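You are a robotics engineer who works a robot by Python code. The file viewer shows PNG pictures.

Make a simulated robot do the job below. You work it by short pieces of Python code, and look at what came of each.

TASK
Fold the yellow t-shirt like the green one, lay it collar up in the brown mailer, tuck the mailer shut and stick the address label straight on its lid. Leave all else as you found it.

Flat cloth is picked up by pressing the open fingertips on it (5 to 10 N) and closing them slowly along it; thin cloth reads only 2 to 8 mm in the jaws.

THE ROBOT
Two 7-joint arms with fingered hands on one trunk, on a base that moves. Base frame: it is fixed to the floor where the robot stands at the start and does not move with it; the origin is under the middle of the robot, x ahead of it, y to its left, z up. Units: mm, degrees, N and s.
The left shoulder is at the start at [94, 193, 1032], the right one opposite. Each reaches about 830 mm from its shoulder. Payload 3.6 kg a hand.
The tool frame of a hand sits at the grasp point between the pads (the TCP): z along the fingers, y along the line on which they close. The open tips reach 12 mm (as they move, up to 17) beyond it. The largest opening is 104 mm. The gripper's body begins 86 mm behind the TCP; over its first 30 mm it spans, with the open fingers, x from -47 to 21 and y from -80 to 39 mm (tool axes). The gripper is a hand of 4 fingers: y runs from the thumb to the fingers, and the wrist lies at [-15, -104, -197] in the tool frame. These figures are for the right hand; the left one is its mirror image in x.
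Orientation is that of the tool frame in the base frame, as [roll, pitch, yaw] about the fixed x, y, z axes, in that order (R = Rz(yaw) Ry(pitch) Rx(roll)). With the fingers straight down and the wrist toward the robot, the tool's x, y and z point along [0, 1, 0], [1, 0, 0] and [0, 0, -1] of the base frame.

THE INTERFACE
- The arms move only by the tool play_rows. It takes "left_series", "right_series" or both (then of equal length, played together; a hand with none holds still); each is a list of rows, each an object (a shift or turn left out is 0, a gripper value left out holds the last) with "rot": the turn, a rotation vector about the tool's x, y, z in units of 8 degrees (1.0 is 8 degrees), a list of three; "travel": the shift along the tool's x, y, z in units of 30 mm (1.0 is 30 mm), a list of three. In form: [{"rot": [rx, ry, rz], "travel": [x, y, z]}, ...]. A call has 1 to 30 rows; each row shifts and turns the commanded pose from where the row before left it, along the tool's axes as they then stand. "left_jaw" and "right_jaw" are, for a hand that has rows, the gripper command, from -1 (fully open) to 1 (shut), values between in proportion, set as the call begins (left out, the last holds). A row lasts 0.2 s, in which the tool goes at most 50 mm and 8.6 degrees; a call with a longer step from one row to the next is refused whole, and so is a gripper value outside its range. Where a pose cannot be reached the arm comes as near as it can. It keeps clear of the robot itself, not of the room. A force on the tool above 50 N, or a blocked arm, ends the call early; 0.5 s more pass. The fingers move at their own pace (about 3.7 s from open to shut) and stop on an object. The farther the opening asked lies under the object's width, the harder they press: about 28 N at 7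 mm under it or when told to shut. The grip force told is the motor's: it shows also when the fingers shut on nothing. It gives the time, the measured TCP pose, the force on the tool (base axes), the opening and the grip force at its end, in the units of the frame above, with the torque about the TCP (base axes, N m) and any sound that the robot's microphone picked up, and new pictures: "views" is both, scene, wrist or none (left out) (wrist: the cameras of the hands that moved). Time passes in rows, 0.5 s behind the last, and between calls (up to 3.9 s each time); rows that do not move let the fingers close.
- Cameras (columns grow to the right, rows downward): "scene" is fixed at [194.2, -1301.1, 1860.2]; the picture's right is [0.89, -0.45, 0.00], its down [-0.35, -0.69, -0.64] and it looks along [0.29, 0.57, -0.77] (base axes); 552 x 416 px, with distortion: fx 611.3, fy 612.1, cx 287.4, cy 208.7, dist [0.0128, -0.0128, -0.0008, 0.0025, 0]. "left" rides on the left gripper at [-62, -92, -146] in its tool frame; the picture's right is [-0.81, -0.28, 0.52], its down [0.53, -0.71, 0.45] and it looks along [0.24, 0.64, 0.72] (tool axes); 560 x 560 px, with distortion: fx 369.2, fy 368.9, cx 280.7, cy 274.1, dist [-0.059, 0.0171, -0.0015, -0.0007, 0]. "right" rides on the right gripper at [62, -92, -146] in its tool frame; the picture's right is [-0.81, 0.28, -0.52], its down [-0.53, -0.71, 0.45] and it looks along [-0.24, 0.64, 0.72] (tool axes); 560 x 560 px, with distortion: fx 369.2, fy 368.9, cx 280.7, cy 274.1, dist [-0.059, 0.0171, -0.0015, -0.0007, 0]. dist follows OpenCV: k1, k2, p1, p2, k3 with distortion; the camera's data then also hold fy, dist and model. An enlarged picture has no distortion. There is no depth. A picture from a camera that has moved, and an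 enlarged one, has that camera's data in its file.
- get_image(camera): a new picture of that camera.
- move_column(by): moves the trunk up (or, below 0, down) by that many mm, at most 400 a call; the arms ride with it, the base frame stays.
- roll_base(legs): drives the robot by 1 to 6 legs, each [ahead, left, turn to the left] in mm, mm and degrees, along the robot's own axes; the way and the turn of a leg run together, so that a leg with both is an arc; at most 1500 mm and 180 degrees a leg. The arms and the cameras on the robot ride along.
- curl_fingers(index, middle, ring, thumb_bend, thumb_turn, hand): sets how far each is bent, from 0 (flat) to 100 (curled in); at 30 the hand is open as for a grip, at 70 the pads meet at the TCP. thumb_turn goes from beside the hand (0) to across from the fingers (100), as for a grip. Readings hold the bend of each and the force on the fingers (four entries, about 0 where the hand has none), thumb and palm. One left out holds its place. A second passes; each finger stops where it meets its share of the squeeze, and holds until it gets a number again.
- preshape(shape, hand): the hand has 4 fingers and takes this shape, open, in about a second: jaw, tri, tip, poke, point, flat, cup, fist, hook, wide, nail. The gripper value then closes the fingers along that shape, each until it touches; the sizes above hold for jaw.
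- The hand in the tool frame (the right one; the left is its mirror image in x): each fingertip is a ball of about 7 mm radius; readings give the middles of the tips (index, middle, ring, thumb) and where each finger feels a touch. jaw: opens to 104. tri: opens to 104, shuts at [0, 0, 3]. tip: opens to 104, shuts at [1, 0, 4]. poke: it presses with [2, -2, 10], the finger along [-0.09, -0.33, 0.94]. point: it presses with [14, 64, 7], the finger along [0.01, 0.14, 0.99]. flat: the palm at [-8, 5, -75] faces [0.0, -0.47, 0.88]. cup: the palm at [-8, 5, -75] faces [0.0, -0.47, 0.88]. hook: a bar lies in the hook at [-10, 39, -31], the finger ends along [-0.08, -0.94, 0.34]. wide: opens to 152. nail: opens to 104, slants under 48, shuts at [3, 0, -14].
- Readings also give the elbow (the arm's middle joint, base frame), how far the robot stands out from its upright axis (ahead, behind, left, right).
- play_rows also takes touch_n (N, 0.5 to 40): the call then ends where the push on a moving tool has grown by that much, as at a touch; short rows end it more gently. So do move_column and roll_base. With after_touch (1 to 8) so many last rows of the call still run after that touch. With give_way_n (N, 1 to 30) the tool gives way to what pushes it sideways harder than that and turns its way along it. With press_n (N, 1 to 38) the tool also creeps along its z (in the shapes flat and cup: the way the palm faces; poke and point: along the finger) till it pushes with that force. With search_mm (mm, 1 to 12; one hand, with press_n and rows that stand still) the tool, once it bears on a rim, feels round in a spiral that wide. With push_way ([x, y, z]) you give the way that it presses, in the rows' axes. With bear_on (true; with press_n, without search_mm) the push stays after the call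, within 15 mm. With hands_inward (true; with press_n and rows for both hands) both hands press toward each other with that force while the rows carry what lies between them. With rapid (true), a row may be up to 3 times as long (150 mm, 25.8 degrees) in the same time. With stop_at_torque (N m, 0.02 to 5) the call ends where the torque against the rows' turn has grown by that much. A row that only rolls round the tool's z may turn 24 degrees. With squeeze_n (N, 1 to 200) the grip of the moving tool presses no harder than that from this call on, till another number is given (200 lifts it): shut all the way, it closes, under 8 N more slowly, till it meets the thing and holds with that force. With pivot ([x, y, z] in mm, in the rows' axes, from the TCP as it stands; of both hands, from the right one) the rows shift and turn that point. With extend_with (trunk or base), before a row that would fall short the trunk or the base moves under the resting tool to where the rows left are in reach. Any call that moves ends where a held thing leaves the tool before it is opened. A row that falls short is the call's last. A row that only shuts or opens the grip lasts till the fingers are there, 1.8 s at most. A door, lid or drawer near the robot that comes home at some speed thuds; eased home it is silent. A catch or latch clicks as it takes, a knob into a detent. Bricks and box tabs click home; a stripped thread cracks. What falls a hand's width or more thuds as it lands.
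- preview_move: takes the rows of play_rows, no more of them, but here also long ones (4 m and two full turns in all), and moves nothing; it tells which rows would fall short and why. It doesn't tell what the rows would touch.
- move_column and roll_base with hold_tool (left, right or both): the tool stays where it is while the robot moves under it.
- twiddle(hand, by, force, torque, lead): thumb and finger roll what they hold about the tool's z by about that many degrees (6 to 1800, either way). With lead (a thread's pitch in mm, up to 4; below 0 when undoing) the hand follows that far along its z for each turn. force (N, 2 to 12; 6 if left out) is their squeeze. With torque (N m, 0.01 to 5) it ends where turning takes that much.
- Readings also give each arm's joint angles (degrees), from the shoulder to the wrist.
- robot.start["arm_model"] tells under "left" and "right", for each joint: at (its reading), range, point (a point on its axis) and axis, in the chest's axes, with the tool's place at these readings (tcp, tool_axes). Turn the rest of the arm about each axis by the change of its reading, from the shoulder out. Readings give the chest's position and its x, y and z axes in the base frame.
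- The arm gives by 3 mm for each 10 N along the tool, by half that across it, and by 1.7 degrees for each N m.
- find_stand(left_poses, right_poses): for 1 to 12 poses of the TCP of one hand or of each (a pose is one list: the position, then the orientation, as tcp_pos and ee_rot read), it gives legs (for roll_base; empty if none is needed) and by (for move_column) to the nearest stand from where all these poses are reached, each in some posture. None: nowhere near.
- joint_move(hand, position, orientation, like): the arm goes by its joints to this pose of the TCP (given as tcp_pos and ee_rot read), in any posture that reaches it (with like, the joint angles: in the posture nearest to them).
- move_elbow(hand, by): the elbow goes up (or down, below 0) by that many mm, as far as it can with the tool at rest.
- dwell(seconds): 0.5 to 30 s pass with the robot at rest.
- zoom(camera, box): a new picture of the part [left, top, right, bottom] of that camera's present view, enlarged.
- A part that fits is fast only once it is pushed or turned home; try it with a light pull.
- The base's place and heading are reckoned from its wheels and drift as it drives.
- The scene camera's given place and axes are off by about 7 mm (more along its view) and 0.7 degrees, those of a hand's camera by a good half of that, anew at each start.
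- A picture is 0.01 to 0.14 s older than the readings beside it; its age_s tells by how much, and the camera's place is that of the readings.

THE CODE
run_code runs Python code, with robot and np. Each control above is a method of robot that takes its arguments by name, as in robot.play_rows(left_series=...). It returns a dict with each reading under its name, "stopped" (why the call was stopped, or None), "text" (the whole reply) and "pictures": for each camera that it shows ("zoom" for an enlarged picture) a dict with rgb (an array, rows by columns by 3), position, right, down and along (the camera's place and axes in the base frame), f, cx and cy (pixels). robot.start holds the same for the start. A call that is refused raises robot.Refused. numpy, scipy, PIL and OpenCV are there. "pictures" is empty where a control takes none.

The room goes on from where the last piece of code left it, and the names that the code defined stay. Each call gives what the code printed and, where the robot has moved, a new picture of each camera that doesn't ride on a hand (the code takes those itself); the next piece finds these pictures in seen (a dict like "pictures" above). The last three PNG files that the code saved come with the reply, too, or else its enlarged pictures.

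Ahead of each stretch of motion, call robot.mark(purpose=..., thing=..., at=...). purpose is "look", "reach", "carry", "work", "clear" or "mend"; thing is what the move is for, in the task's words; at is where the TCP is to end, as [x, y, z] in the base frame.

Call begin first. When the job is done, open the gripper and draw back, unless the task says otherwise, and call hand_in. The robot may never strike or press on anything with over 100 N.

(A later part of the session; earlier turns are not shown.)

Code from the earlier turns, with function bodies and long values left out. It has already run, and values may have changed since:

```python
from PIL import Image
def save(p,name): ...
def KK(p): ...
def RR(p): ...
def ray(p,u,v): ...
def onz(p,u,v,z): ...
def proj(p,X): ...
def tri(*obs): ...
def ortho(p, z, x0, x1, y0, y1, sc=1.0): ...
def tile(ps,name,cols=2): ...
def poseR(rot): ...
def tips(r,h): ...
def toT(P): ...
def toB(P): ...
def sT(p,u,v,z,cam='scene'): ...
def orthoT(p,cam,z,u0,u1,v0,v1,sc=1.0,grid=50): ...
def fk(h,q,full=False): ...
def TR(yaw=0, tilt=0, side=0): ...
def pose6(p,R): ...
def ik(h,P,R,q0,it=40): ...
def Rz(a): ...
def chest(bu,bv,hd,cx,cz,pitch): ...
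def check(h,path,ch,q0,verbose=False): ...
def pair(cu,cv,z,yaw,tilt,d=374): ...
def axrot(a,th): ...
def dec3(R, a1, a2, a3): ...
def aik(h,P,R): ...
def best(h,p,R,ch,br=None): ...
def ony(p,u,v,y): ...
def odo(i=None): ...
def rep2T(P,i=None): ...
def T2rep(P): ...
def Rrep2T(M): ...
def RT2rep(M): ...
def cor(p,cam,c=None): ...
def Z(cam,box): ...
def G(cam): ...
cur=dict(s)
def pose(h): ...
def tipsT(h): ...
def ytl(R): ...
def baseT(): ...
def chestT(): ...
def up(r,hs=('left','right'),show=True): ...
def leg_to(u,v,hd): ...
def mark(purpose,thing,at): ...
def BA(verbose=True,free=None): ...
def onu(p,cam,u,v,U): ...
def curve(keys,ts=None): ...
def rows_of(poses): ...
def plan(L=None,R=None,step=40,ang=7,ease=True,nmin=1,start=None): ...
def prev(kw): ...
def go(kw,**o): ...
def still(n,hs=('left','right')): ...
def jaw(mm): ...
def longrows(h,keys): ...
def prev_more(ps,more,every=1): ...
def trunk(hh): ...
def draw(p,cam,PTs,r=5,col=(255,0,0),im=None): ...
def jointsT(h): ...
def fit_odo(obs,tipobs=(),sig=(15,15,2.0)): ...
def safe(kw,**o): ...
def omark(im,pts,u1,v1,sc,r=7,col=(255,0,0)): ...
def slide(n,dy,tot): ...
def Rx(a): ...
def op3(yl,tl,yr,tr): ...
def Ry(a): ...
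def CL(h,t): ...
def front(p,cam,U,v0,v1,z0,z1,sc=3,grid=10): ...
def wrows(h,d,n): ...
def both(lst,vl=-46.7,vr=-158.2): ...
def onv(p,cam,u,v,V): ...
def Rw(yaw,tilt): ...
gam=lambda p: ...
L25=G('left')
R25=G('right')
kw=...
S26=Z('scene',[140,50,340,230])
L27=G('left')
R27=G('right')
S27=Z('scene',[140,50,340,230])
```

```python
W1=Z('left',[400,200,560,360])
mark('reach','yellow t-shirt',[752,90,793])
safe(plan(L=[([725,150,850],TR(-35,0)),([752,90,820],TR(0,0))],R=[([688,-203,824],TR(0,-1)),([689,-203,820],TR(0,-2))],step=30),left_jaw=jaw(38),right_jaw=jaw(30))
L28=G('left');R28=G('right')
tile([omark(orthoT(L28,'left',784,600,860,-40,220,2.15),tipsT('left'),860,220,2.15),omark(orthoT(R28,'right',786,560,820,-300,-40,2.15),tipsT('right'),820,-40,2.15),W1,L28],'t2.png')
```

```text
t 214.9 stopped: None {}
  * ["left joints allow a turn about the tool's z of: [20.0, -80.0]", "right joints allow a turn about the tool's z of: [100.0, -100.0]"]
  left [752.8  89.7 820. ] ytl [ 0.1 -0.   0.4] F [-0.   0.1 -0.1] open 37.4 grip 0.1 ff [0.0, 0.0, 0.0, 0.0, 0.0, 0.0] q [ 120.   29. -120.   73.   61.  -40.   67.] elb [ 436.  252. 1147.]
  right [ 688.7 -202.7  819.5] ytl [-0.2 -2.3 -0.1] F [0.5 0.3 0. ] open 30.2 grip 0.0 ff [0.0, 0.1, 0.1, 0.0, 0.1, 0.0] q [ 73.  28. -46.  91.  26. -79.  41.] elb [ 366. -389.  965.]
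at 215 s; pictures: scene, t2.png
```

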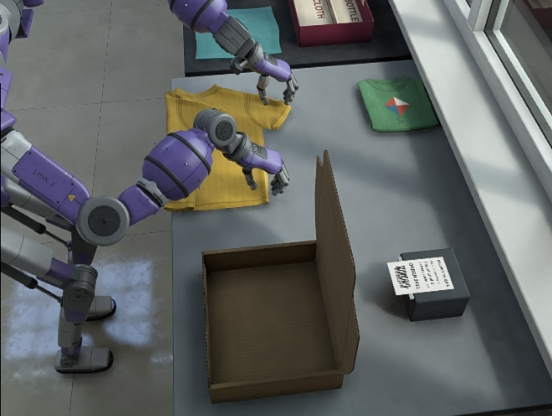

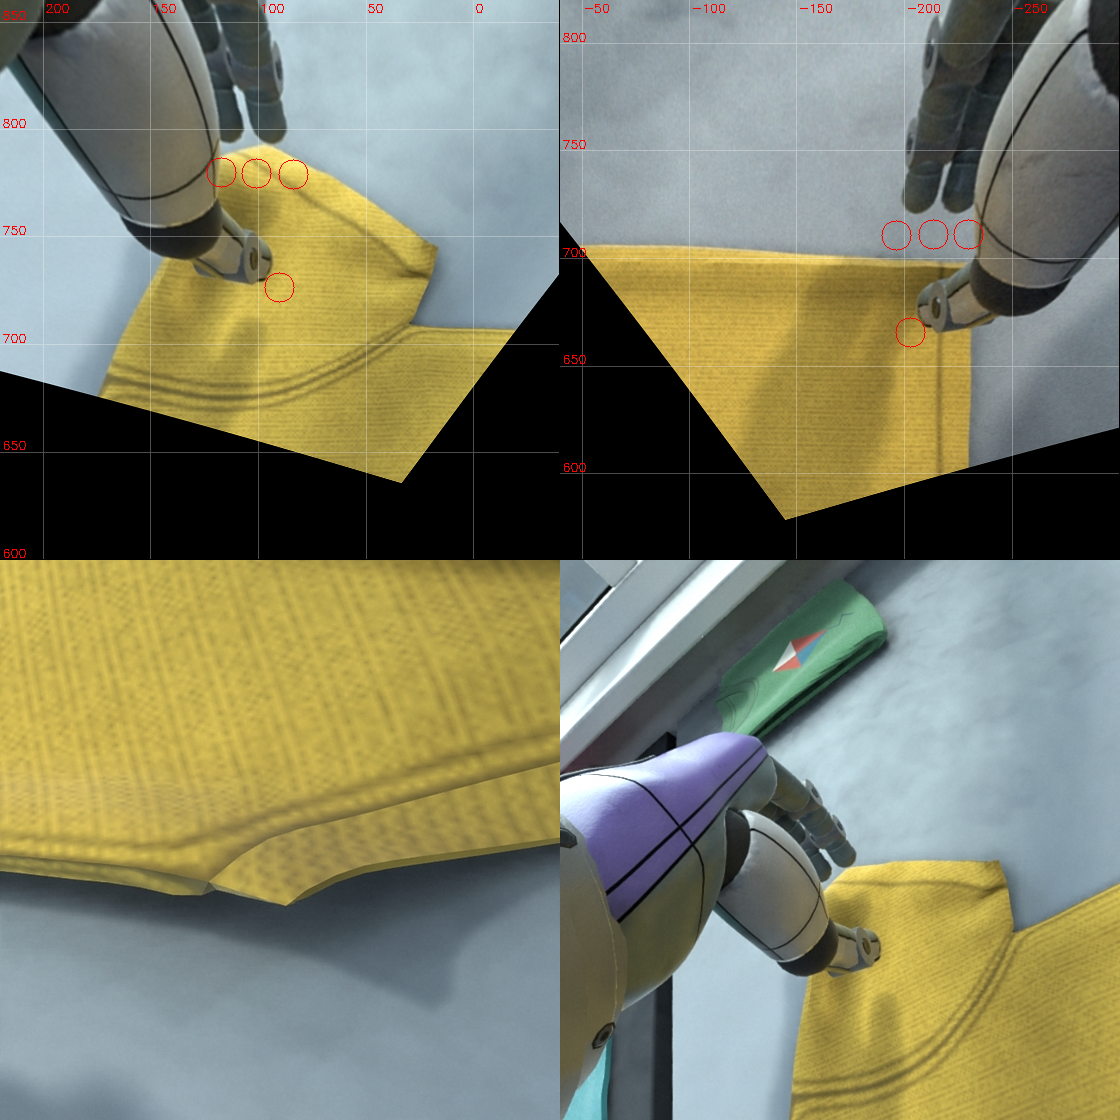

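```python
safe(plan(L=[([752,90,796.5],TR())],R=[([688,-204,796],TR(0,-2))],step=15))
r=go(still(6),press_n=8)
assert not r['stopped'] and min(cur['left_force'][2],cur['right_force'][2])>5
mark('work','yellow t-shirt',[527,90,816])
go({'left_series':slide(7,-2.5,9),'right_series':slide(6,-2.4,9)},press_n=8,left_jaw=1,right_jaw=1)
for h in('left','right'): print(tipsT(h))
safe(plan(L=[([716,90,850],TR(0,5)),([640,90,892],TR(0,18))],R=[([665,-204,820],TR(0,5)),([632,-204,842],TR(0,18))],step=18))
L11=G('left');R11=G('right');tile([L11,R11],'t1.png')
S11=Z('scene',[150,60,310,230]);save(S11,'t2.png')
```

```text
t 215.8 stopped: None {}
  * ["left joints allow a turn about the tool's z of: [10.0, -70.0]", "right joints allow a turn about the tool's z of: [100.0, -100.0]"]
  left [751.9  89.9 795.4] ytl [ 0.1 -0.1 -0.1] F [0.3 0.2 0. ] open 37.4 grip 0.0 ff [0.0, 0.0, 0.0, 0.0, 0.0, 0.0] q [ 117.   28. -119.   71.   59.  -38.   68.] elb [ 437.  248. 1130.]
  right [ 688.2 -204.3  796.1] ytl [ 0.3 -1.8  0.2] F [-0.   0.1  0.1] open 30.2 grip 0.1 ff [0.0, 0.0, 0.0, 0.0, 0.0, 0.1] q [ 71.  28. -46.  90.  25. -75.  41.] elb [ 358. -389.  957.]
t 217.5 stopped: None {}
  * ['left_mean force: [-0.37, 0.74, 5.81]', 'right_mean force: [0.08, -0.09, 5.82]', 'right_touch: [[10.0, 23.8, 11.7], [-6.9, 20.6, 11.8], -, -]', "left joints allow a turn about the tool's z of: [10.0, -70.0]", "right joints allow a turn about the tool's z of: [100.0, -100.0]"]
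  left [752.   90.  793.3] ytl [ 0.1  0.4 -0.1] F [-1.3  0.9  8.1] open 37.1 grip 0.0 ff [0.1, 0.0, 0.0, 0.0, 0.0, 0.1] q [ 116.   28. -119.   71.   58.  -38.   68.] elb [ 437.  248. 1128.]
  right [ 687.7 -204.4  792.5] ytl [ 0.3 -1.7  0.3] F [-0.   0.1  8.1] open 29.0 grip 0.0 ff [0.5, 1.1, 0.1, 0.0, 0.0, 0.1] q [ 70.  28. -46.  89.  25. -74.  41.] elb [ 357. -389.  955.]
t 219.8 stopped: None {}
  * ['left_mean force: [1.37, -0.68, 8.3]', 'right_mean force: [0.71, 0.56, 7.02]', "left joints allow a turn about the tool's z of: [20.0, -80.0]", "right joints allow a turn about the tool's z of: [110.0, -100.0]"]
  left [735.2  89.5 793.4] ytl [ 0.1  0.3 -0.2] F [ 0.3 -0.1  6.8] open 0.0 grip 28.0 ff [0.1, 0.1, 0.1, 0.1, 0.0, 0.0] q [ 116.   31. -119.   76.   54.  -40.   73.] elb [ 431.  261. 1130.]
  right [ 674.  -203.6  792.5] ytl [ 0.3 -1.5  0.4] F [0.2 1.1 6. ] open 0.0 grip 27.7 ff [0.0, 0.1, 0.0, 0.0, 0.0, 0.0] q [ 68.  29. -46.  93.  24. -75.  42.] elb [ 348. -395.  951.]
[[739.3  83.8 788.4]
 [736.  102.6 789.1]
 [735.  117.5 793.6]
 [726.5  90.8 789.5]]
[[ 678.1 -197.2  787.9]
 [ 673.8 -215.4  788.4]
 [ 675.  -231.1  792.3]
 [ 668.7 -204.7  789.9]]
t 222.3 stopped: None {}
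  * ["left joints allow a turn about the tool's z of: [50.0, -100.0]", "right joints allow a turn about the tool's z of: [110.0, -240.0]"]
  left [638.8  90.9 887.8] ytl [ 0.1 17.9  0. ] F [-0.3  0.4 -0.5] open 0.0 grip 27.9 ff [0.0, 0.1, 0.0, 0.1, 0.0, 0.0] q [ 122.   51. -116.  121.   18.  -63.   98.] elb [ 368.  349. 1154.]
  right [ 631.6 -204.3  838.8] ytl [-0.1 17.8 -0.3] F [ 0.6  0.5 -0.3] open 0.0 grip 28.0 ff [0.0, 0.0, 0.0, 0.1, 0.1, 0.0] q [ 56.  37. -45. 118.   3. -73.  55.] elb [ 290. -434.  934.]
at 223 s; pictures: scene, t1.png, t2.png
```

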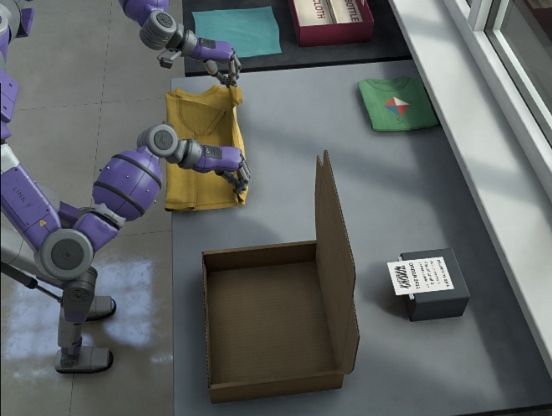

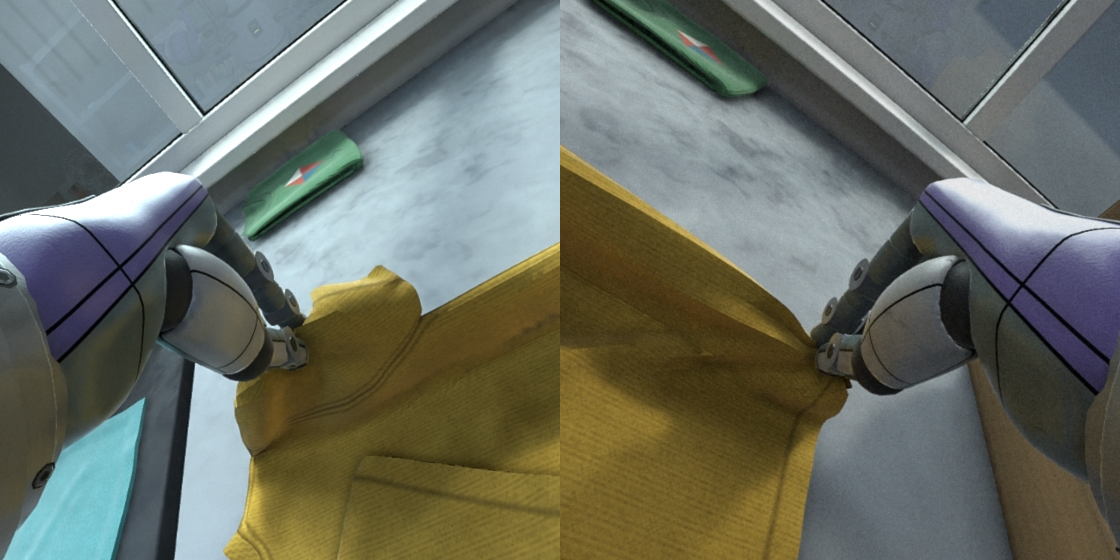

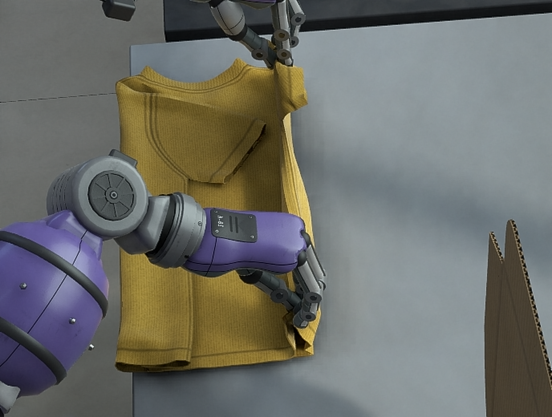

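```python
safe(plan(L=[([570,90,862],TR(0,32)),([533,90,817],TR(0,41))],R=[([598,-204,832],TR(0,32)),([571,-204,812],TR(0,42))],step=16))
L11=G('left');R11=G('right');tile([L11,R11],'t1.png')
S11=Z('scene',[150,65,290,225]);save(S11,'t2.png')
Image.fromarray(orthoT(S11,'scene',790,400,760,-280,300,1.6,grid=25)).save('o1.png')
```

```text
t 224.9 stopped: None {}
  * ["left joints allow a turn about the tool's z of: [90.0, -150.0]", "right joints allow a turn about the tool's z of: [130.0, -120.0]"]
  left [533.4  90.1 816.5] ytl [-0.1 40.8 -0.3] F [-0.8  0.8 -0.1] open 0.0 grip 28.4 ff [0.0, 0.0, 0.1, 0.0, 0.0, 0.0] q [  91.   52. -123.  129.  -40.  -89.  117.] elb [ 329.  356. 1045.]
  right [ 571.  -204.   811.1] ytl [ 0.2 42.   0.1] F [ 0.6  0.2 -1. ] open 0.0 grip 28.1 ff [0.1, 0.1, 0.0, 0.0, 0.0, 0.0] q [ 31.  40. -47. 122. -47. -56.  80.] elb [ 184. -448.  905.]
at 226 s; pictures: scene, t1.png, t2.png, o1.png
```

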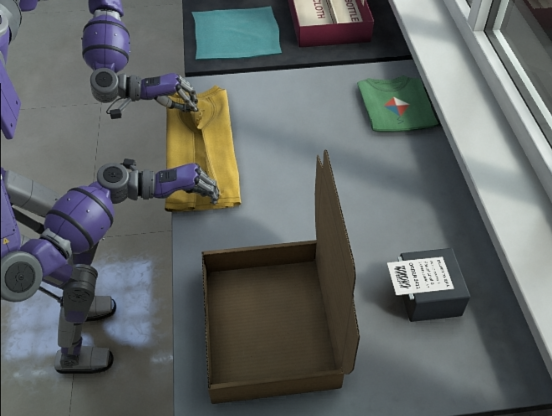

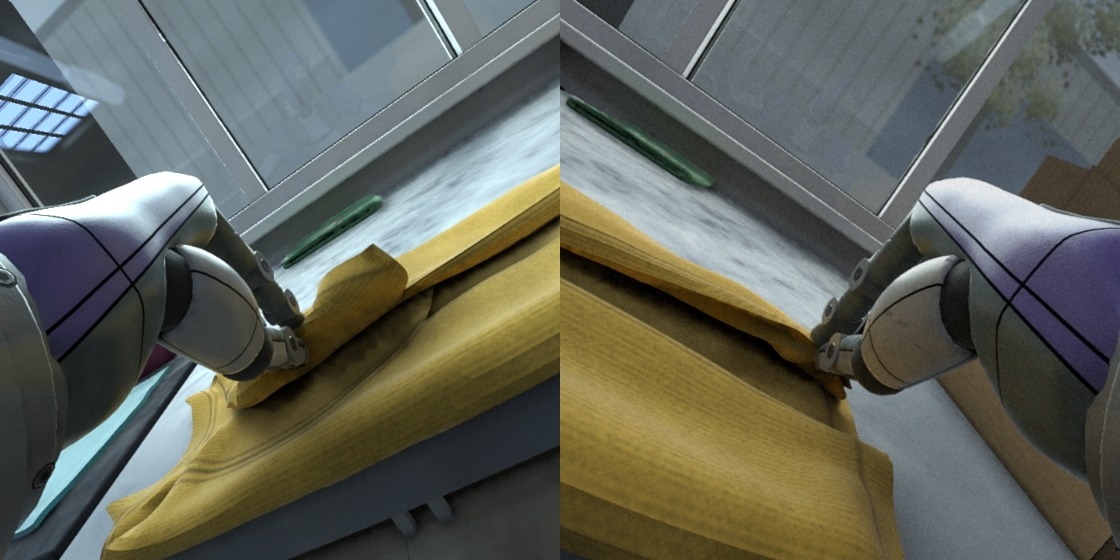

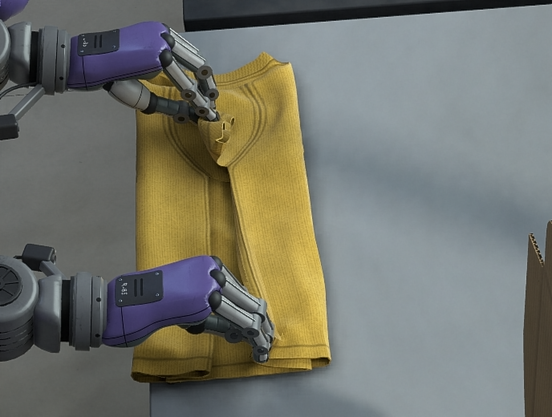

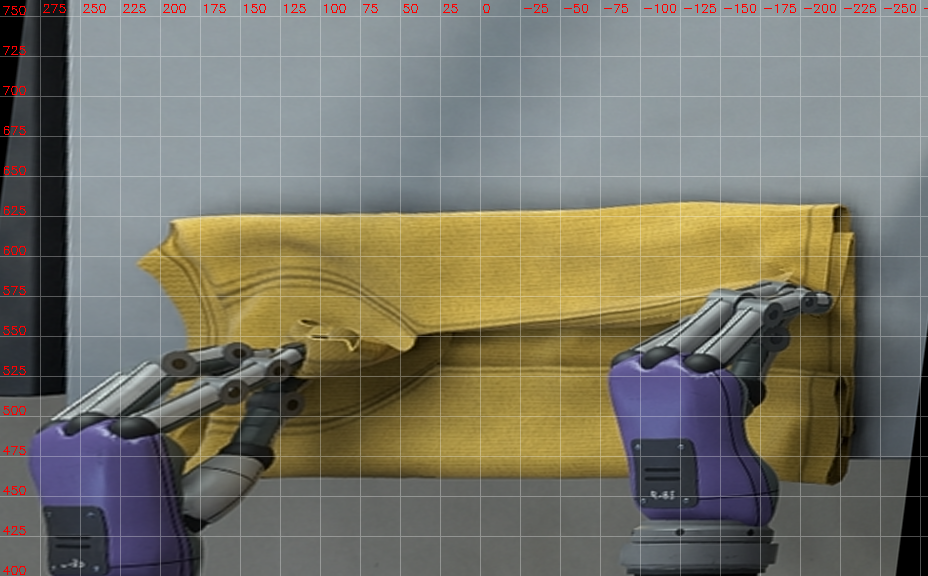

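```python
mark('clear','yellow t-shirt',[480,85,812])
kw=plan(L=[([517,88,812],TR(0,27)),([490,85,809],TR(-8,14)),([468,85,812],TR(-18,10))],R=[([545,-204,818],TR(0,42)),([528,-203,840],TR(3,40)),([520,-196,865],TR(10,36))],step=10,ang=6)
r=prev(kw)
if 'every row' in r['text']:
    go(still(3),left_jaw=jaw(16),right_jaw=jaw(26));go(kw)
L11=G('left');R11=G('right');tile([L11,R11],'t1.png')
S11=Z('scene',[150,65,290,225]);save(S11,'t2.png')
Image.fromarray(orthoT(S11,'scene',790,400,760,-280,300,1.6,grid=25)).save('o1.png')
```

```text
preview 9 rows: every row is in reach
left fingertips at the last pose, as now bent (base frame): [[477.0, -85.0, 808.0], [485.0, -67.0, 808.0], [492.0, -53.0, 812.0], [471.0, -71.0, 808.0]]
right fingertips at the last pose, as now bent (base frame): [[443.0, -354.0, 864.0], [438.0, -372.0, 862.0], [433.0, -387.0, 865.0], [434.0, -360.0, 859.0]]
t 228.2 stopped: None {}
  * ['left_mean force: [-0.36, 0.88, -0.16]', 'right_mean force: [0.63, -0.03, -0.91]', "left joints allow a turn about the tool's z of: [90.0, -150.0]", "right joints allow a turn about the tool's z of: [130.0, -120.0]"]
  left [533.3  90.1 816.6] ytl [-0.1 40.8 -0.3] F [-0.5  0.8 -0.1] open 17.4 grip 0.1 ff [0.0, 0.0, 0.0, 0.0, 0.1, 0.0] q [  91.   53. -123.  129.  -40.  -88.  116.] elb [ 329.  356. 1045.]
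  right [ 571.2 -204.2  811.3] ytl [ 0.1 42.   0.1] F [ 0.6  0.1 -0.9] open 28.1 grip 0.0 ff [0.0, 0.1, 0.1, 0.0, 0.0, 0.1] q [ 31.  40. -47. 122. -47. -56.  80.] elb [ 184. -448.  905.]
t 230.5 stopped: None {}
  * ["left joints allow a turn about the tool's z of: [40.0, -90.0]", "right joints allow a turn about the tool's z of: [120.0, -310.0]"]
  left [467.8  85.2 811.9] ytl [-17.9   9.9   0.1] F [-0.2 -0.1  0. ] open 17.4 grip 0.0 ff [0.1, 0.1, 0.1, 0.0, 0.0, 0.0] q [ 108.   66. -124.  141.   -1.  -58.   91.] elb [ 293.  399. 1112.]
  right [ 520.6 -196.   864.7] ytl [ 9.8 35.9 -0. ] F [ 0.5 -0.  -0.7] open 28.4 grip 0.1 ff [0.0, 0.0, 0.0, 0.0, 0.1, 0.0] q [ 32.  52. -46. 140. -29. -59.  70.] elb [ 185. -498.  950.]
at 230 s; pictures: scene, t1.png, t2.png, o1.png
```

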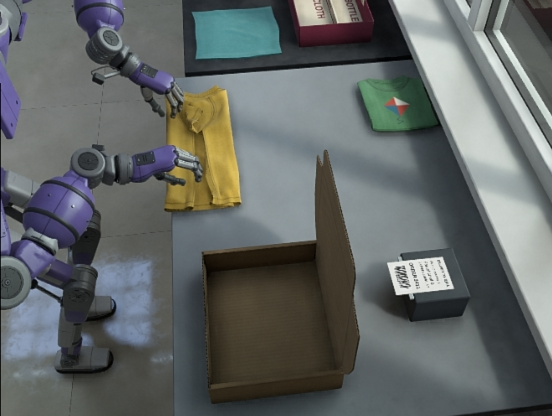

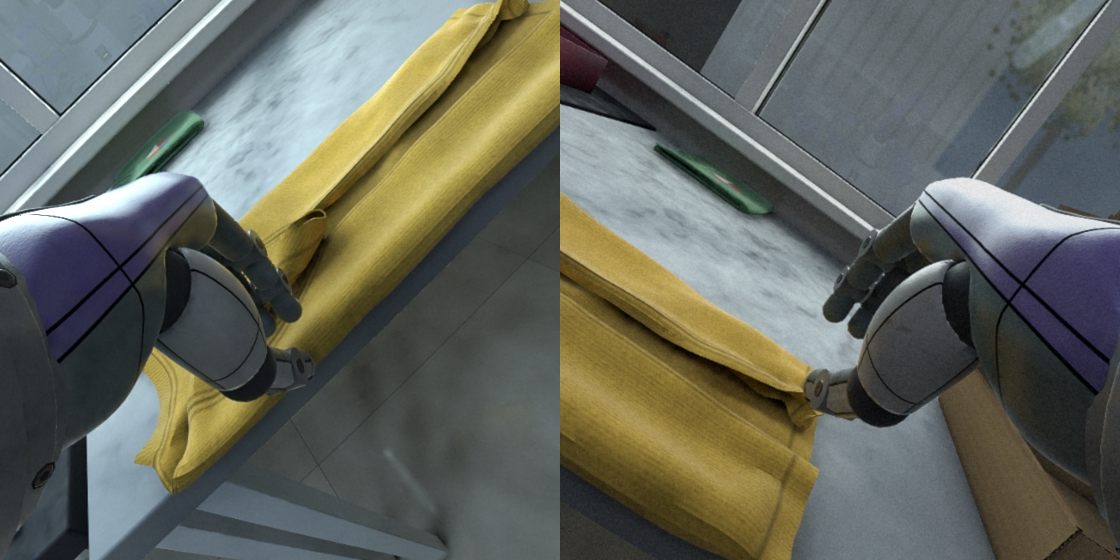

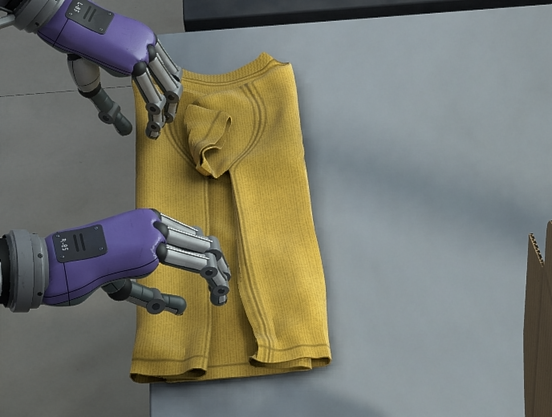

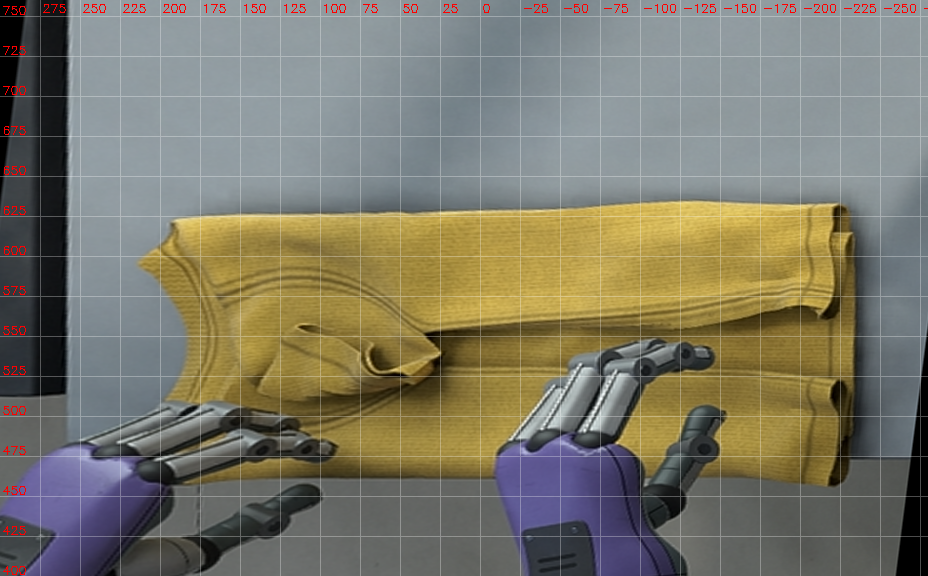

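```python
mark('reach','yellow t-shirt',[608,185,794])
Lk=[([505,100,850],TR(-30,10)),([595,175,858],TR(-70,2)),([608,186,832],TR(-78))]
Rk=[([535,-110,875],TR(35,22)),([500,135,862],TR(78,2)),([487,180,832],TR(85))]
safe(plan(L=Lk,R=Rk,step=38,ang=7),left_jaw=jaw(36),right_jaw=jaw(38))
L12=G('left');R12=G('right');tile([L12,R12],'t1.png')
tp=np.vstack([tipsT('left'),tipsT('right')]);print(tp)
tile([omark(orthoT(L12,'left',787,430,680,60,280,2.4,grid=25),tp,680,280,2.4),omark(orthoT(R12,'right',787,430,680,60,280,2.4,grid=25),tp,680,280,2.4)],'t2.png')
```

```text
t 233.6 stopped: None {}
  * ["left joints allow a turn about the tool's z of: [120.0, -30.0]", "right joints allow a turn about the tool's z of: [90.0, -50.0]"]
  left [607.7 185.6 832.4] ytl [-78.    0.2   0.1] F [-0.3  0.4  0.1] open 35.4 grip 0.1 ff [0.1, 0.0, 0.1, 0.0, 0.0, 0.0] q [ 118.   56. -113.   80.  134.  -50.  -77.] elb [ 345.  368. 1142.]
  right [485.9 180.3 832.6] ytl [85.2 -0.1 -0. ] F [ 0.6  0.3 -0.2] open 38.3 grip 0.1 ff [0.0, 0.0, 0.0, 0.1, 0.0, 0.0] q [ 93.  -5. -84.  80.  65. -56.  -2.] elb [ 432. -208. 1027.]
[[607.8 160.4 828.3]
 [623.2 163.2 828.3]
 [639.9 166.9 833.7]
 [602.9 211.6 828.7]
 [482.  207.  828.8]
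 [499.2 204.9 827.7]
 [516.  205.1 832.5]
 [483.3 153.1 829.5]]
at 234 s; pictures: scene, t1.png, t2.png
```

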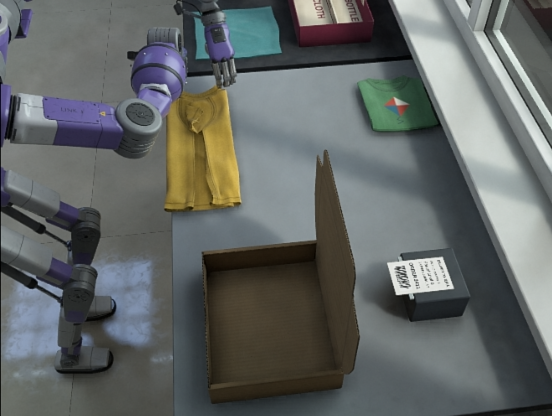

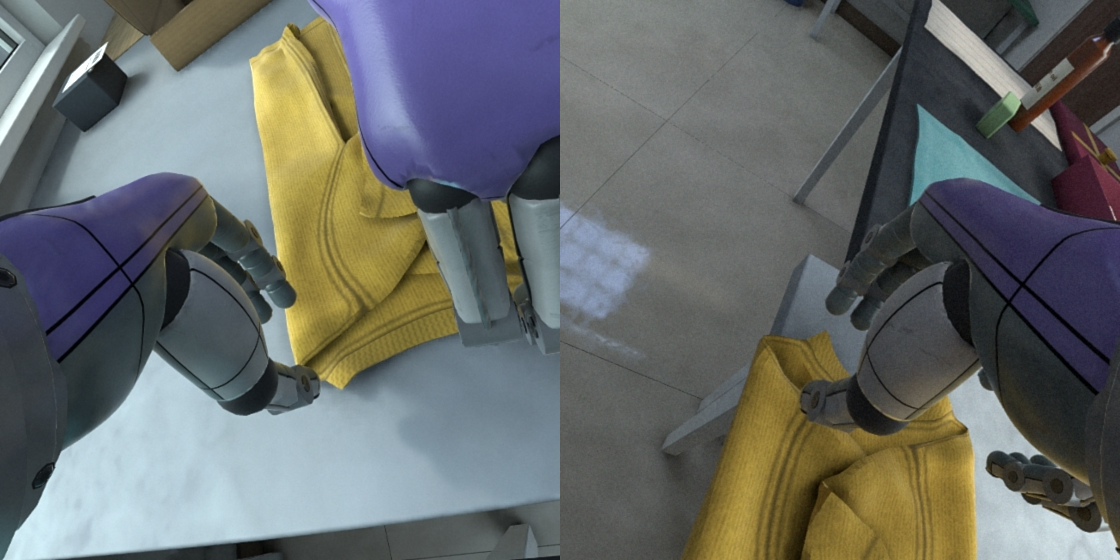

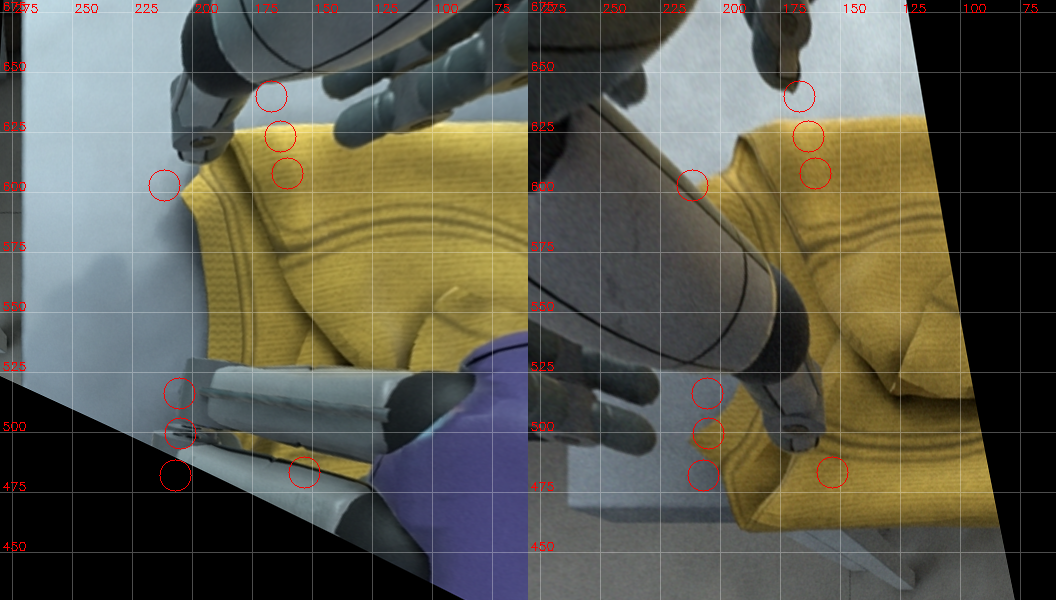

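```python
safe(plan(L=[([611,187,797.5],TR(-78,1.5))],R=[([488,166,797.5],TR(85,-1))],step=13))
r=go(still(6),press_n=8)
assert not r['stopped'] and min(cur['left_force'][2],cur['right_force'][2])>5
mark('work','yellow t-shirt',[610,-205,828])
go({'left_series':slide(6,2.0,9),'right_series':slide(6,-2.3,9)},press_n=8,left_jaw=1,right_jaw=1)
for h in('left','right'): print(tipsT(h))
pl=pose('left')[0];pr=pose('right')[0]
safe(plan(L=[([611,pl[1]-5,836],TR(-78))],R=[([487,pr[1]-5,834],TR(85))],step=14))
L13=G('left');R13=G('right');tile([L13,R13,Z('left',[220,270,400,450]),Z('right',[160,270,340,450])],'t1.png')
S13=Z('scene',[150,65,290,225]);save(S13,'t2.png')
```

```text
t 234.7 stopped: None {}
  * ["left joints allow a turn about the tool's z of: [110.0, -30.0]", "right joints allow a turn about the tool's z of: [90.0, -50.0]"]
  left [611.1 187.5 797.8] ytl [-77.9   1.2  -0.2] F [-0.1  0.1  0.5] open 35.4 grip 0.1 ff [0.0, 0.1, 0.0, 0.0, 0.0, 0.1] q [ 112.   54. -111.   75.  136.  -50.  -82.] elb [ 352.  360. 1121.]
  right [488.2 165.5 796.8] ytl [85.1 -1.   0.1] F [-0.2  0.5  0.1] open 38.3 grip 0.1 ff [0.0, 0.0, 0.0, 0.0, 0.0, 0.0] q [ 94.  -3. -90.  79.  66. -51.  -3.] elb [ 433. -218. 1023.]
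t 236.6 stopped: None {}
  * ['left_mean force: [-0.77, 0.29, 5.74]', 'right_mean force: [0.61, -0.48, 7.0]', "left joints allow a turn about the tool's z of: [110.0, -30.0]", "right joints allow a turn about the tool's z of: [90.0, -50.0]"]
  left [612.  186.4 793.3] ytl [-78.    1.7   0.1] F [-0.7 -0.2  8.8] open 36.5 grip 0.1 ff [0.0, 0.1, 0.0, 0.1, 0.0, 0.0] q [ 111.   54. -110.   74.  137.  -49.  -84.] elb [ 353.  359. 1116.]
  right [487.4 166.  794.2] ytl [85.1 -1.1  0. ] F [ 1.  -0.6  8. ] open 36.8 grip 0.1 ff [0.0, 0.0, 0.1, 0.0, 0.0, 0.1] q [ 93.  -3. -90.  79.  66. -51.  -3.] elb [ 432. -216. 1021.]
t 238.9 stopped: None {}
  * ['left_mean force: [-0.31, 0.55, 7.69]', 'right_mean force: [0.34, 0.95, 8.46]', "left joints allow a turn about the tool's z of: [110.0, -30.0]", "right joints allow a turn about the tool's z of: [100.0, -60.0]"]
  left [614.9 174.5 793.1] ytl [-78.    1.4   0.1] F [0.2 0.2 3.8] open 0.0 grip 28.6 ff [0.1, 0.0, 0.0, 0.0, 0.1, 0.1] q [ 111.   53. -110.   75.  136.  -48.  -81.] elb [ 358.  355. 1116.]
  right [486.9 152.7 794.6] ytl [85.1 -0.9 -0. ] F [0.4 0.1 7.9] open 0.0 grip 27.6 ff [0.1, 0.1, 0.0, 0.1, 0.0, 0.1] q [ 93.  -0. -89.  82.  66. -51.  -2.] elb [ 433. -231. 1020.]
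[[602.2 165.1 790.3]
 [623.4 184.4 793.2]
 [642.8 181.  793.1]
 [615.2 165.7 796.7]]
[[480.7 158.  789.1]
 [499.9 153.1 791.6]
 [514.5 150.1 794.7]
 [486.4 142.6 790.8]]
t 240.6 stopped: None {}
  * ["left joints allow a turn about the tool's z of: [120.0, -30.0]", "right joints allow a turn about the tool's z of: [110.0, -70.0]"]
  left [610.  170.6 832.1] ytl [-77.9  -0.3   0.2] F [-0.1  0.3 -0.2] open 0.0 grip 3.4 ff [0.0, 0.0, 0.0, 0.0, 0.0, 0.0] q [ 117.   55. -111.   82.  130.  -50.  -73.] elb [ 350.  365. 1139.]
  right [486.9 146.5 830.7] ytl [85.   0.1 -0.1] F [ 0.1  0.6 -0.4] open 0.0 grip 27.8 ff [0.0, 0.0, 0.0, 0.0, 0.0, 0.0] q [ 96.   2. -87.  88.  66. -54.   0.] elb [ 440. -244. 1033.]
at 241 s; pictures: scene, t1.png, t2.png
```

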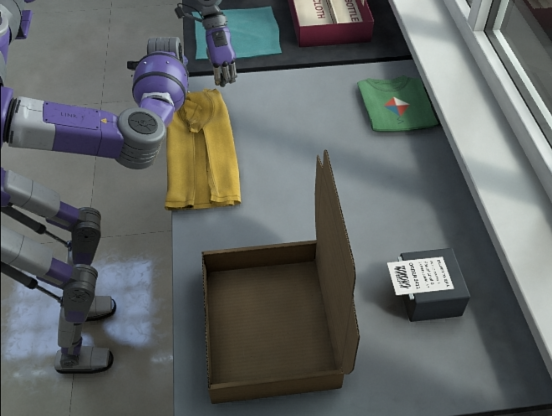

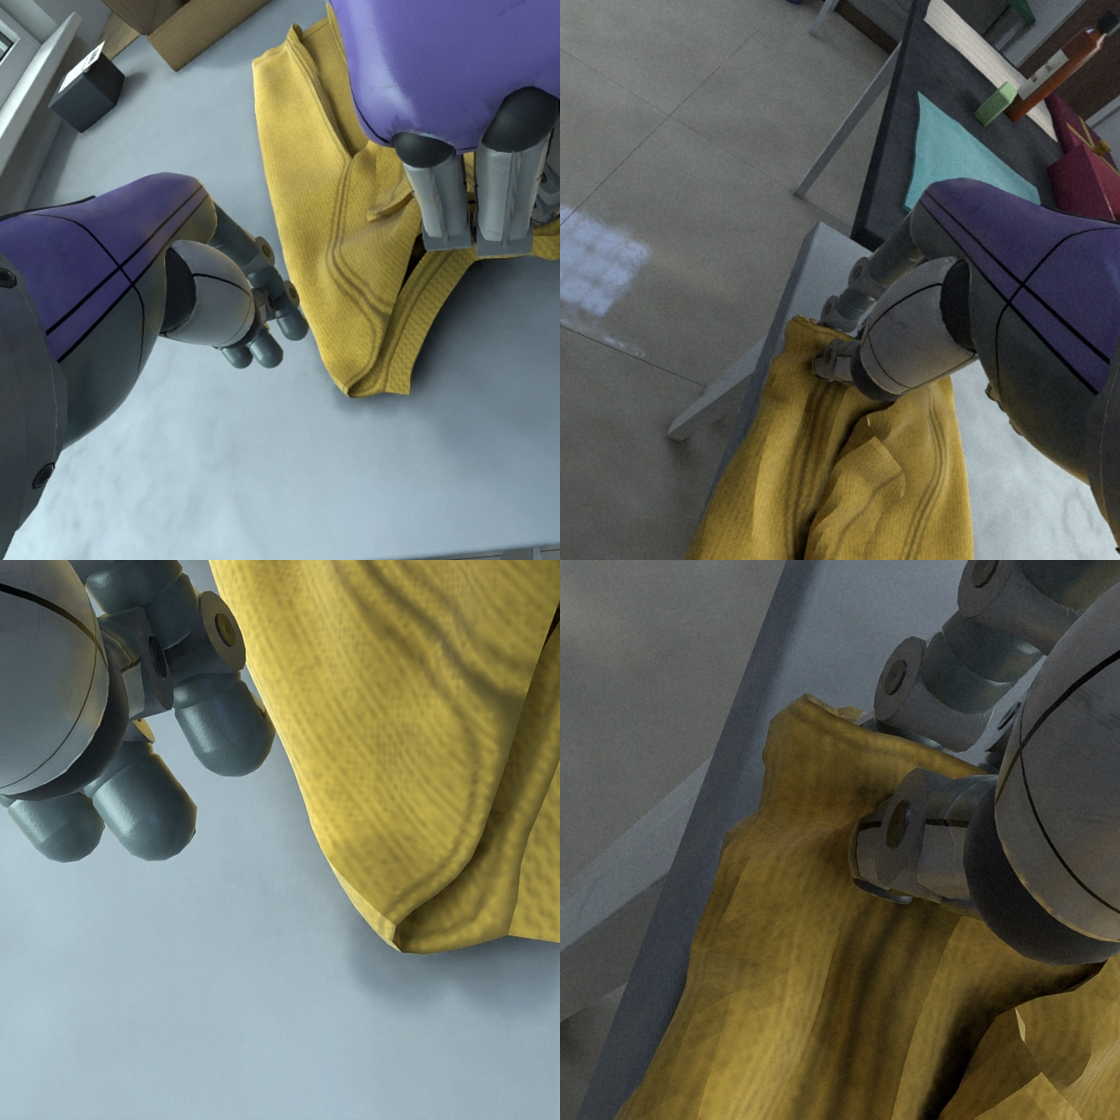

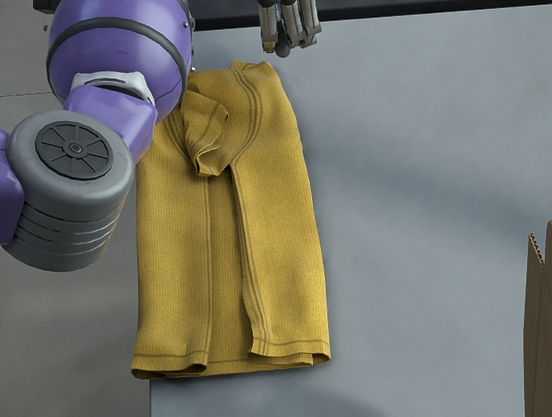

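```python
mark('mend','yellow t-shirt',[595,160,794])
go(still(10,('left',)),left_jaw=jaw(40))
print(cur['left_fingertips'])
L12=G('left');R12=G('right');S13=Z('scene',[180,75,250,130])
tp=np.vstack([tipsT('left'),tipsT('right')]);print(tp)
tile([omark(orthoT(L12,'left',790,460,680,60,260,2.5,grid=25),tp,680,260,2.5),omark(orthoT(S13,'scene',790,460,680,60,260,2.5,grid=25),tp,680,260,2.5),L12,S13],'t2.png')
```

```text
t 243.8 stopped: None {}
  * ['left_mean force: [-0.12, 0.2, -0.02]', 'right_mean force: [0.29, 0.47, -0.43]', "left joints allow a turn about the tool's z of: [120.0, -30.0]"]
  left [610.  170.7 832.3] ytl [-78.   -0.2   0.1] F [-0.2  0.3 -0.1] open 39.4 grip 0.1 ff [0.1, 0.1, 0.0, 0.1, 0.1, 0.0] q [ 117.   56. -111.   82.  130.  -50.  -73.] elb [ 350.  365. 1139.]
[[-6.5, 27.1, 4.1], [12.0, 26.7, 4.0], [27.4, 27.3, 0.3], [0.0, -28.1, 3.1]]
[[609.3 142.8 828.1]
 [627.3 147.1 828.2]
 [642.5 149.7 832. ]
 [604.2 198.2 829.3]
 [480.6 152.1 824.7]
 [499.8 147.1 827.1]
 [514.4 144.  830.2]
 [486.3 138.  827.1]]
at 244 s; pictures: scene, t2.png
```

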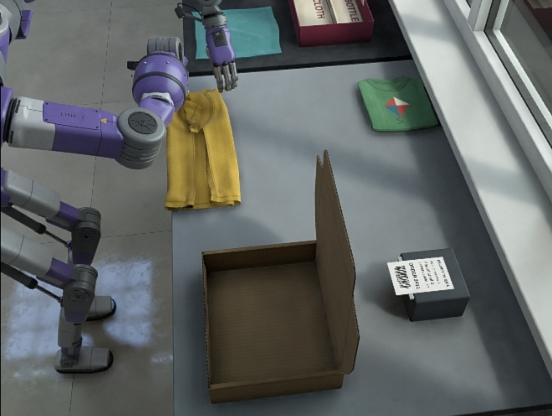

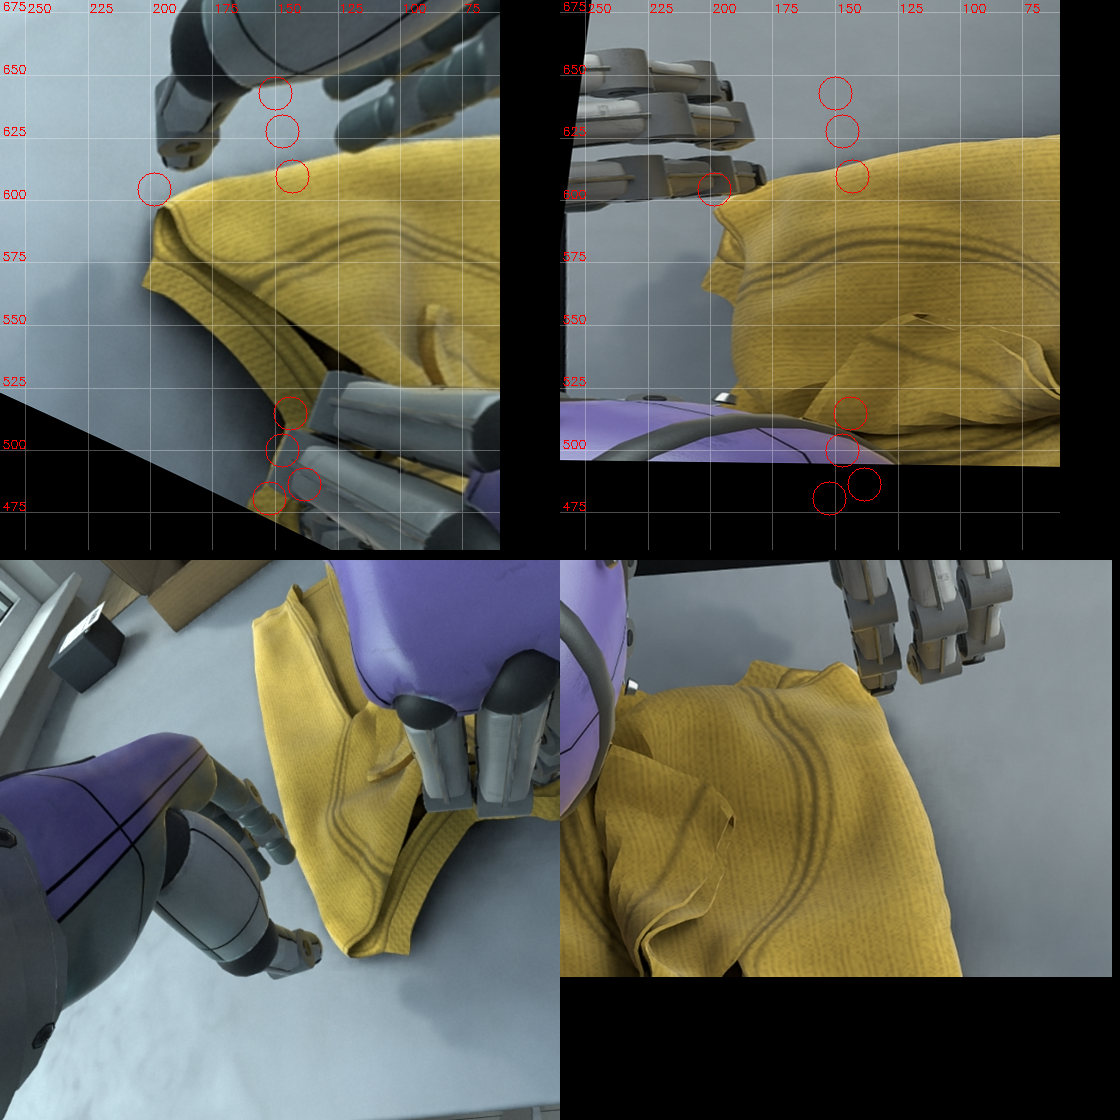

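```python
safe(plan(L=[([595,163,818],TR(-78)),([593,161,797.5],TR(-78,0.5))],step=12))
r=go(still(6,('left',)),press_n=8)
assert not r['stopped'] and cur['left_force'][2]>5
print(tipsT('left'))
go({'left_series':slide(6,2.0,10)},press_n=8,left_jaw=1)
print(tipsT('left'))
pl=pose('left')[0]
safe(plan(L=[([602,pl[1]-2,820],TR(-78)),([612,pl[1]-3,838],TR(-78))],step=14))
L13=G('left');R13=G('right');tile([L13,R13,Z('left',[220,270,400,450]),Z('scene',[150,65,290,225])],'t1.png')
```

```text
t 245.0 stopped: None {}
  * ["left joints allow a turn about the tool's z of: [120.0, -30.0]"]
  left [593.5 160.4 797.3] ytl [-77.9   0.7  -0.3] F [-0.1  0.4  0.5] open 39.4 grip 0.0 ff [0.0, 0.0, 0.1, 0.0, 0.0, 0.0] q [ 113.   55. -112.   83.  131.  -45.  -75.] elb [ 348.  364. 1125.]
t 246.7 stopped: None {}
  * ['left_mean force: [-0.69, 0.45, 6.0]', 'right_mean force: [0.56, 0.34, -0.51]', "left joints allow a turn about the tool's z of: [120.0, -30.0]"]
  left [593.6 160.  794.5] ytl [-78.    1.1  -0.1] F [-1.   0.4  8.1] open 39.1 grip 0.0 ff [0.0, 0.1, 0.0, 0.1, 0.1, 0.0] q [ 112.   55. -111.   83.  132.  -44.  -76.] elb [ 347.  364. 1122.]
[[593.  132.3 791.5]
 [610.1 135.7 791.5]
 [626.1 139.  794.7]
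 [587.8 187.5 790.9]]
t 249.2 stopped: None {}
  * ['left_mean force: [-0.11, -0.51, 8.1]', 'right_mean force: [0.59, 0.41, -0.48]', "left joints allow a turn about the tool's z of: [120.0, -20.0]"]
  left [596.8 149.1 794.6] ytl [-77.8   0.8  -0.1] F [0.8 0.4 6.7] open 0.0 grip 28.4 ff [0.2, 0.0, 0.0, 0.0, 0.0, 0.0] q [ 112.   54. -111.   83.  130.  -44.  -74.] elb [ 353.  359. 1122.]
[[589.  140.3 791.2]
 [608.8 148.9 791.3]
 [622.8 154.6 794.3]
 [593.5 155.4 792.5]]
t 250.8 stopped: None {}
  * ["left joints allow a turn about the tool's z of: [120.0, -30.0]"]
  left [611.1 145.6 834.7] ytl [-78.   -0.    0.1] F [-0.5  0.5 -0.2] open 0.0 grip 28.1 ff [0.0, 0.0, 0.0, 0.1, 0.1, 0.0] q [ 117.   54. -110.   84.  128.  -48.  -69.] elb [ 356.  358. 1138.]
at 251 s; pictures: scene, t1.png
```

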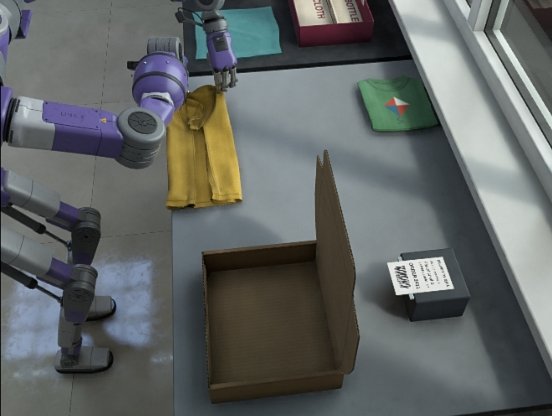

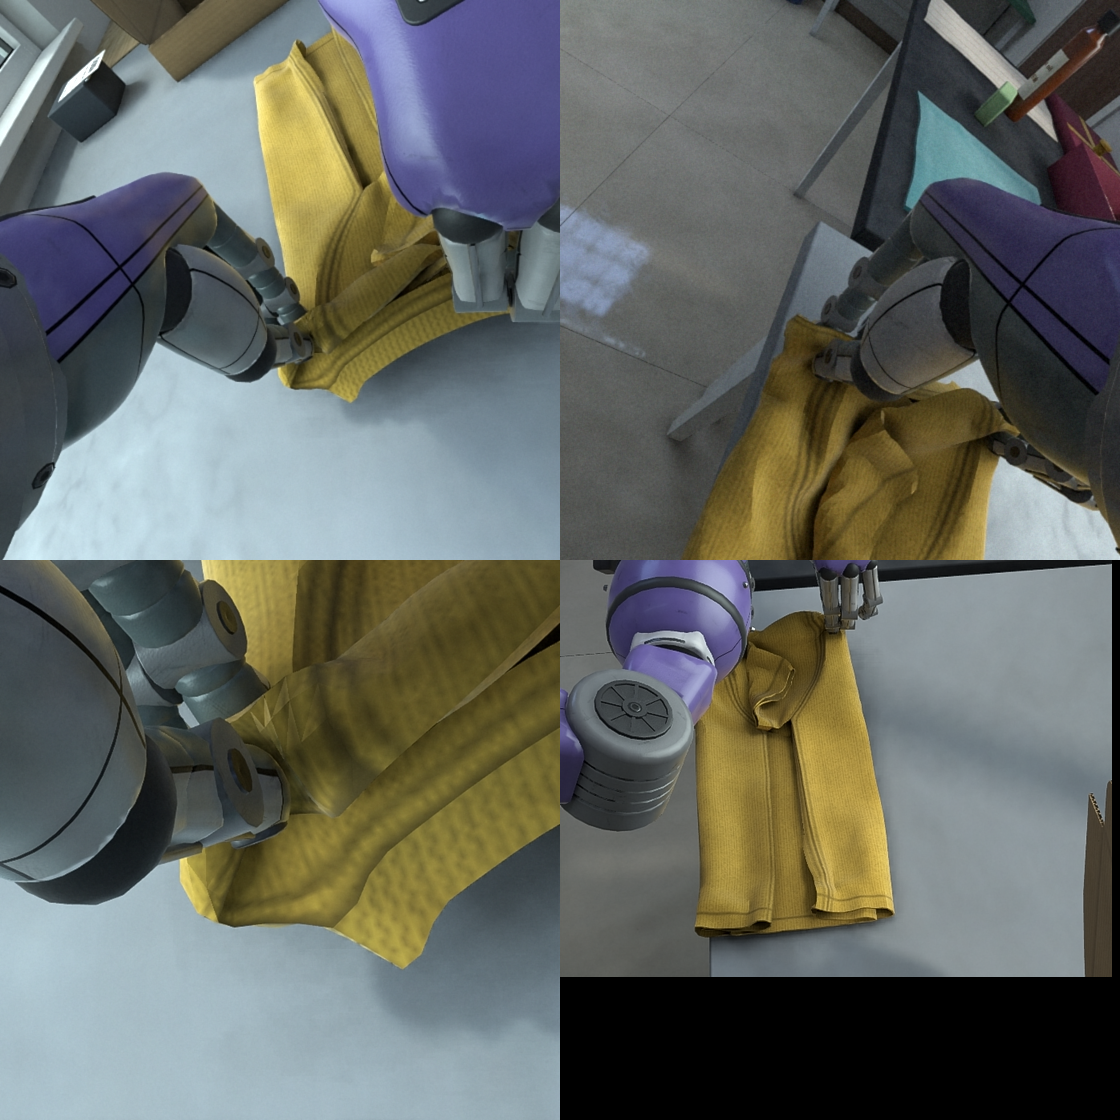

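```python
mark('work','yellow t-shirt',[611,-186,828])
Lk=[([611,105,893],Rx(6)@TR(-78)),([611,45,935],Rx(12)@TR(-78)),([611,-20,948],Rx(18)@TR(-78)),([611,-92,933],Rx(24)@TR(-78)),([611,-150,893],Rx(30)@TR(-78)),([612,-176,858],Rx(34)@TR(-78)),([612,-187,828],Rx(38)@TR(-78))]
Rk=[([486,106,892],Rx(7)@TR(85)),([485,46,934],Rx(14)@TR(85)),([485,-20,948],Rx(22)@TR(85)),([485,-93,933],Rx(29)@TR(85)),([485,-152,892],Rx(35)@TR(85)),([485,-179,856],Rx(39)@TR(85)),([485,-190,824],Rx(43)@TR(85))]
safe(plan(L=Lk,R=Rk,step=19))
L14=G('left');R14=G('right');tile([L14,R14],'t1.png')
S14=Z('scene',[140,100,290,230]);save(S14,'t2.png')
```

```text
t 256.2 stopped: None {}
  * ["left joints allow a turn about the tool's z of: [10.0, -70.0]", "right joints allow a turn about the tool's z of: [60.0, -110.0]"]
  left [ 611.3 -186.2  826.7] ytl [-75.  -37.1   9.2] F [-1.4 -0.7  1.4] open 0.0 grip 27.8 ff [0.1, 0.0, 0.1, 0.0, 0.0, 0.0] q [ 112.  -18. -107.   42.   90.  -73.  -19.] elb [ 438.    1. 1116.]
  right [ 484.4 -189.7  824.5] ytl [83.3 42.4  4.6] F [ 1.   0.  -0.5] open 0.0 grip 27.9 ff [0.1, 0.0, 0.0, 0.0, 0.0, 0.1] q [ 51.  57. -47.  95. 144. -56. -98.] elb [ 241. -514.  992.]
at 256 s; pictures: scene, t1.png, t2.png
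```

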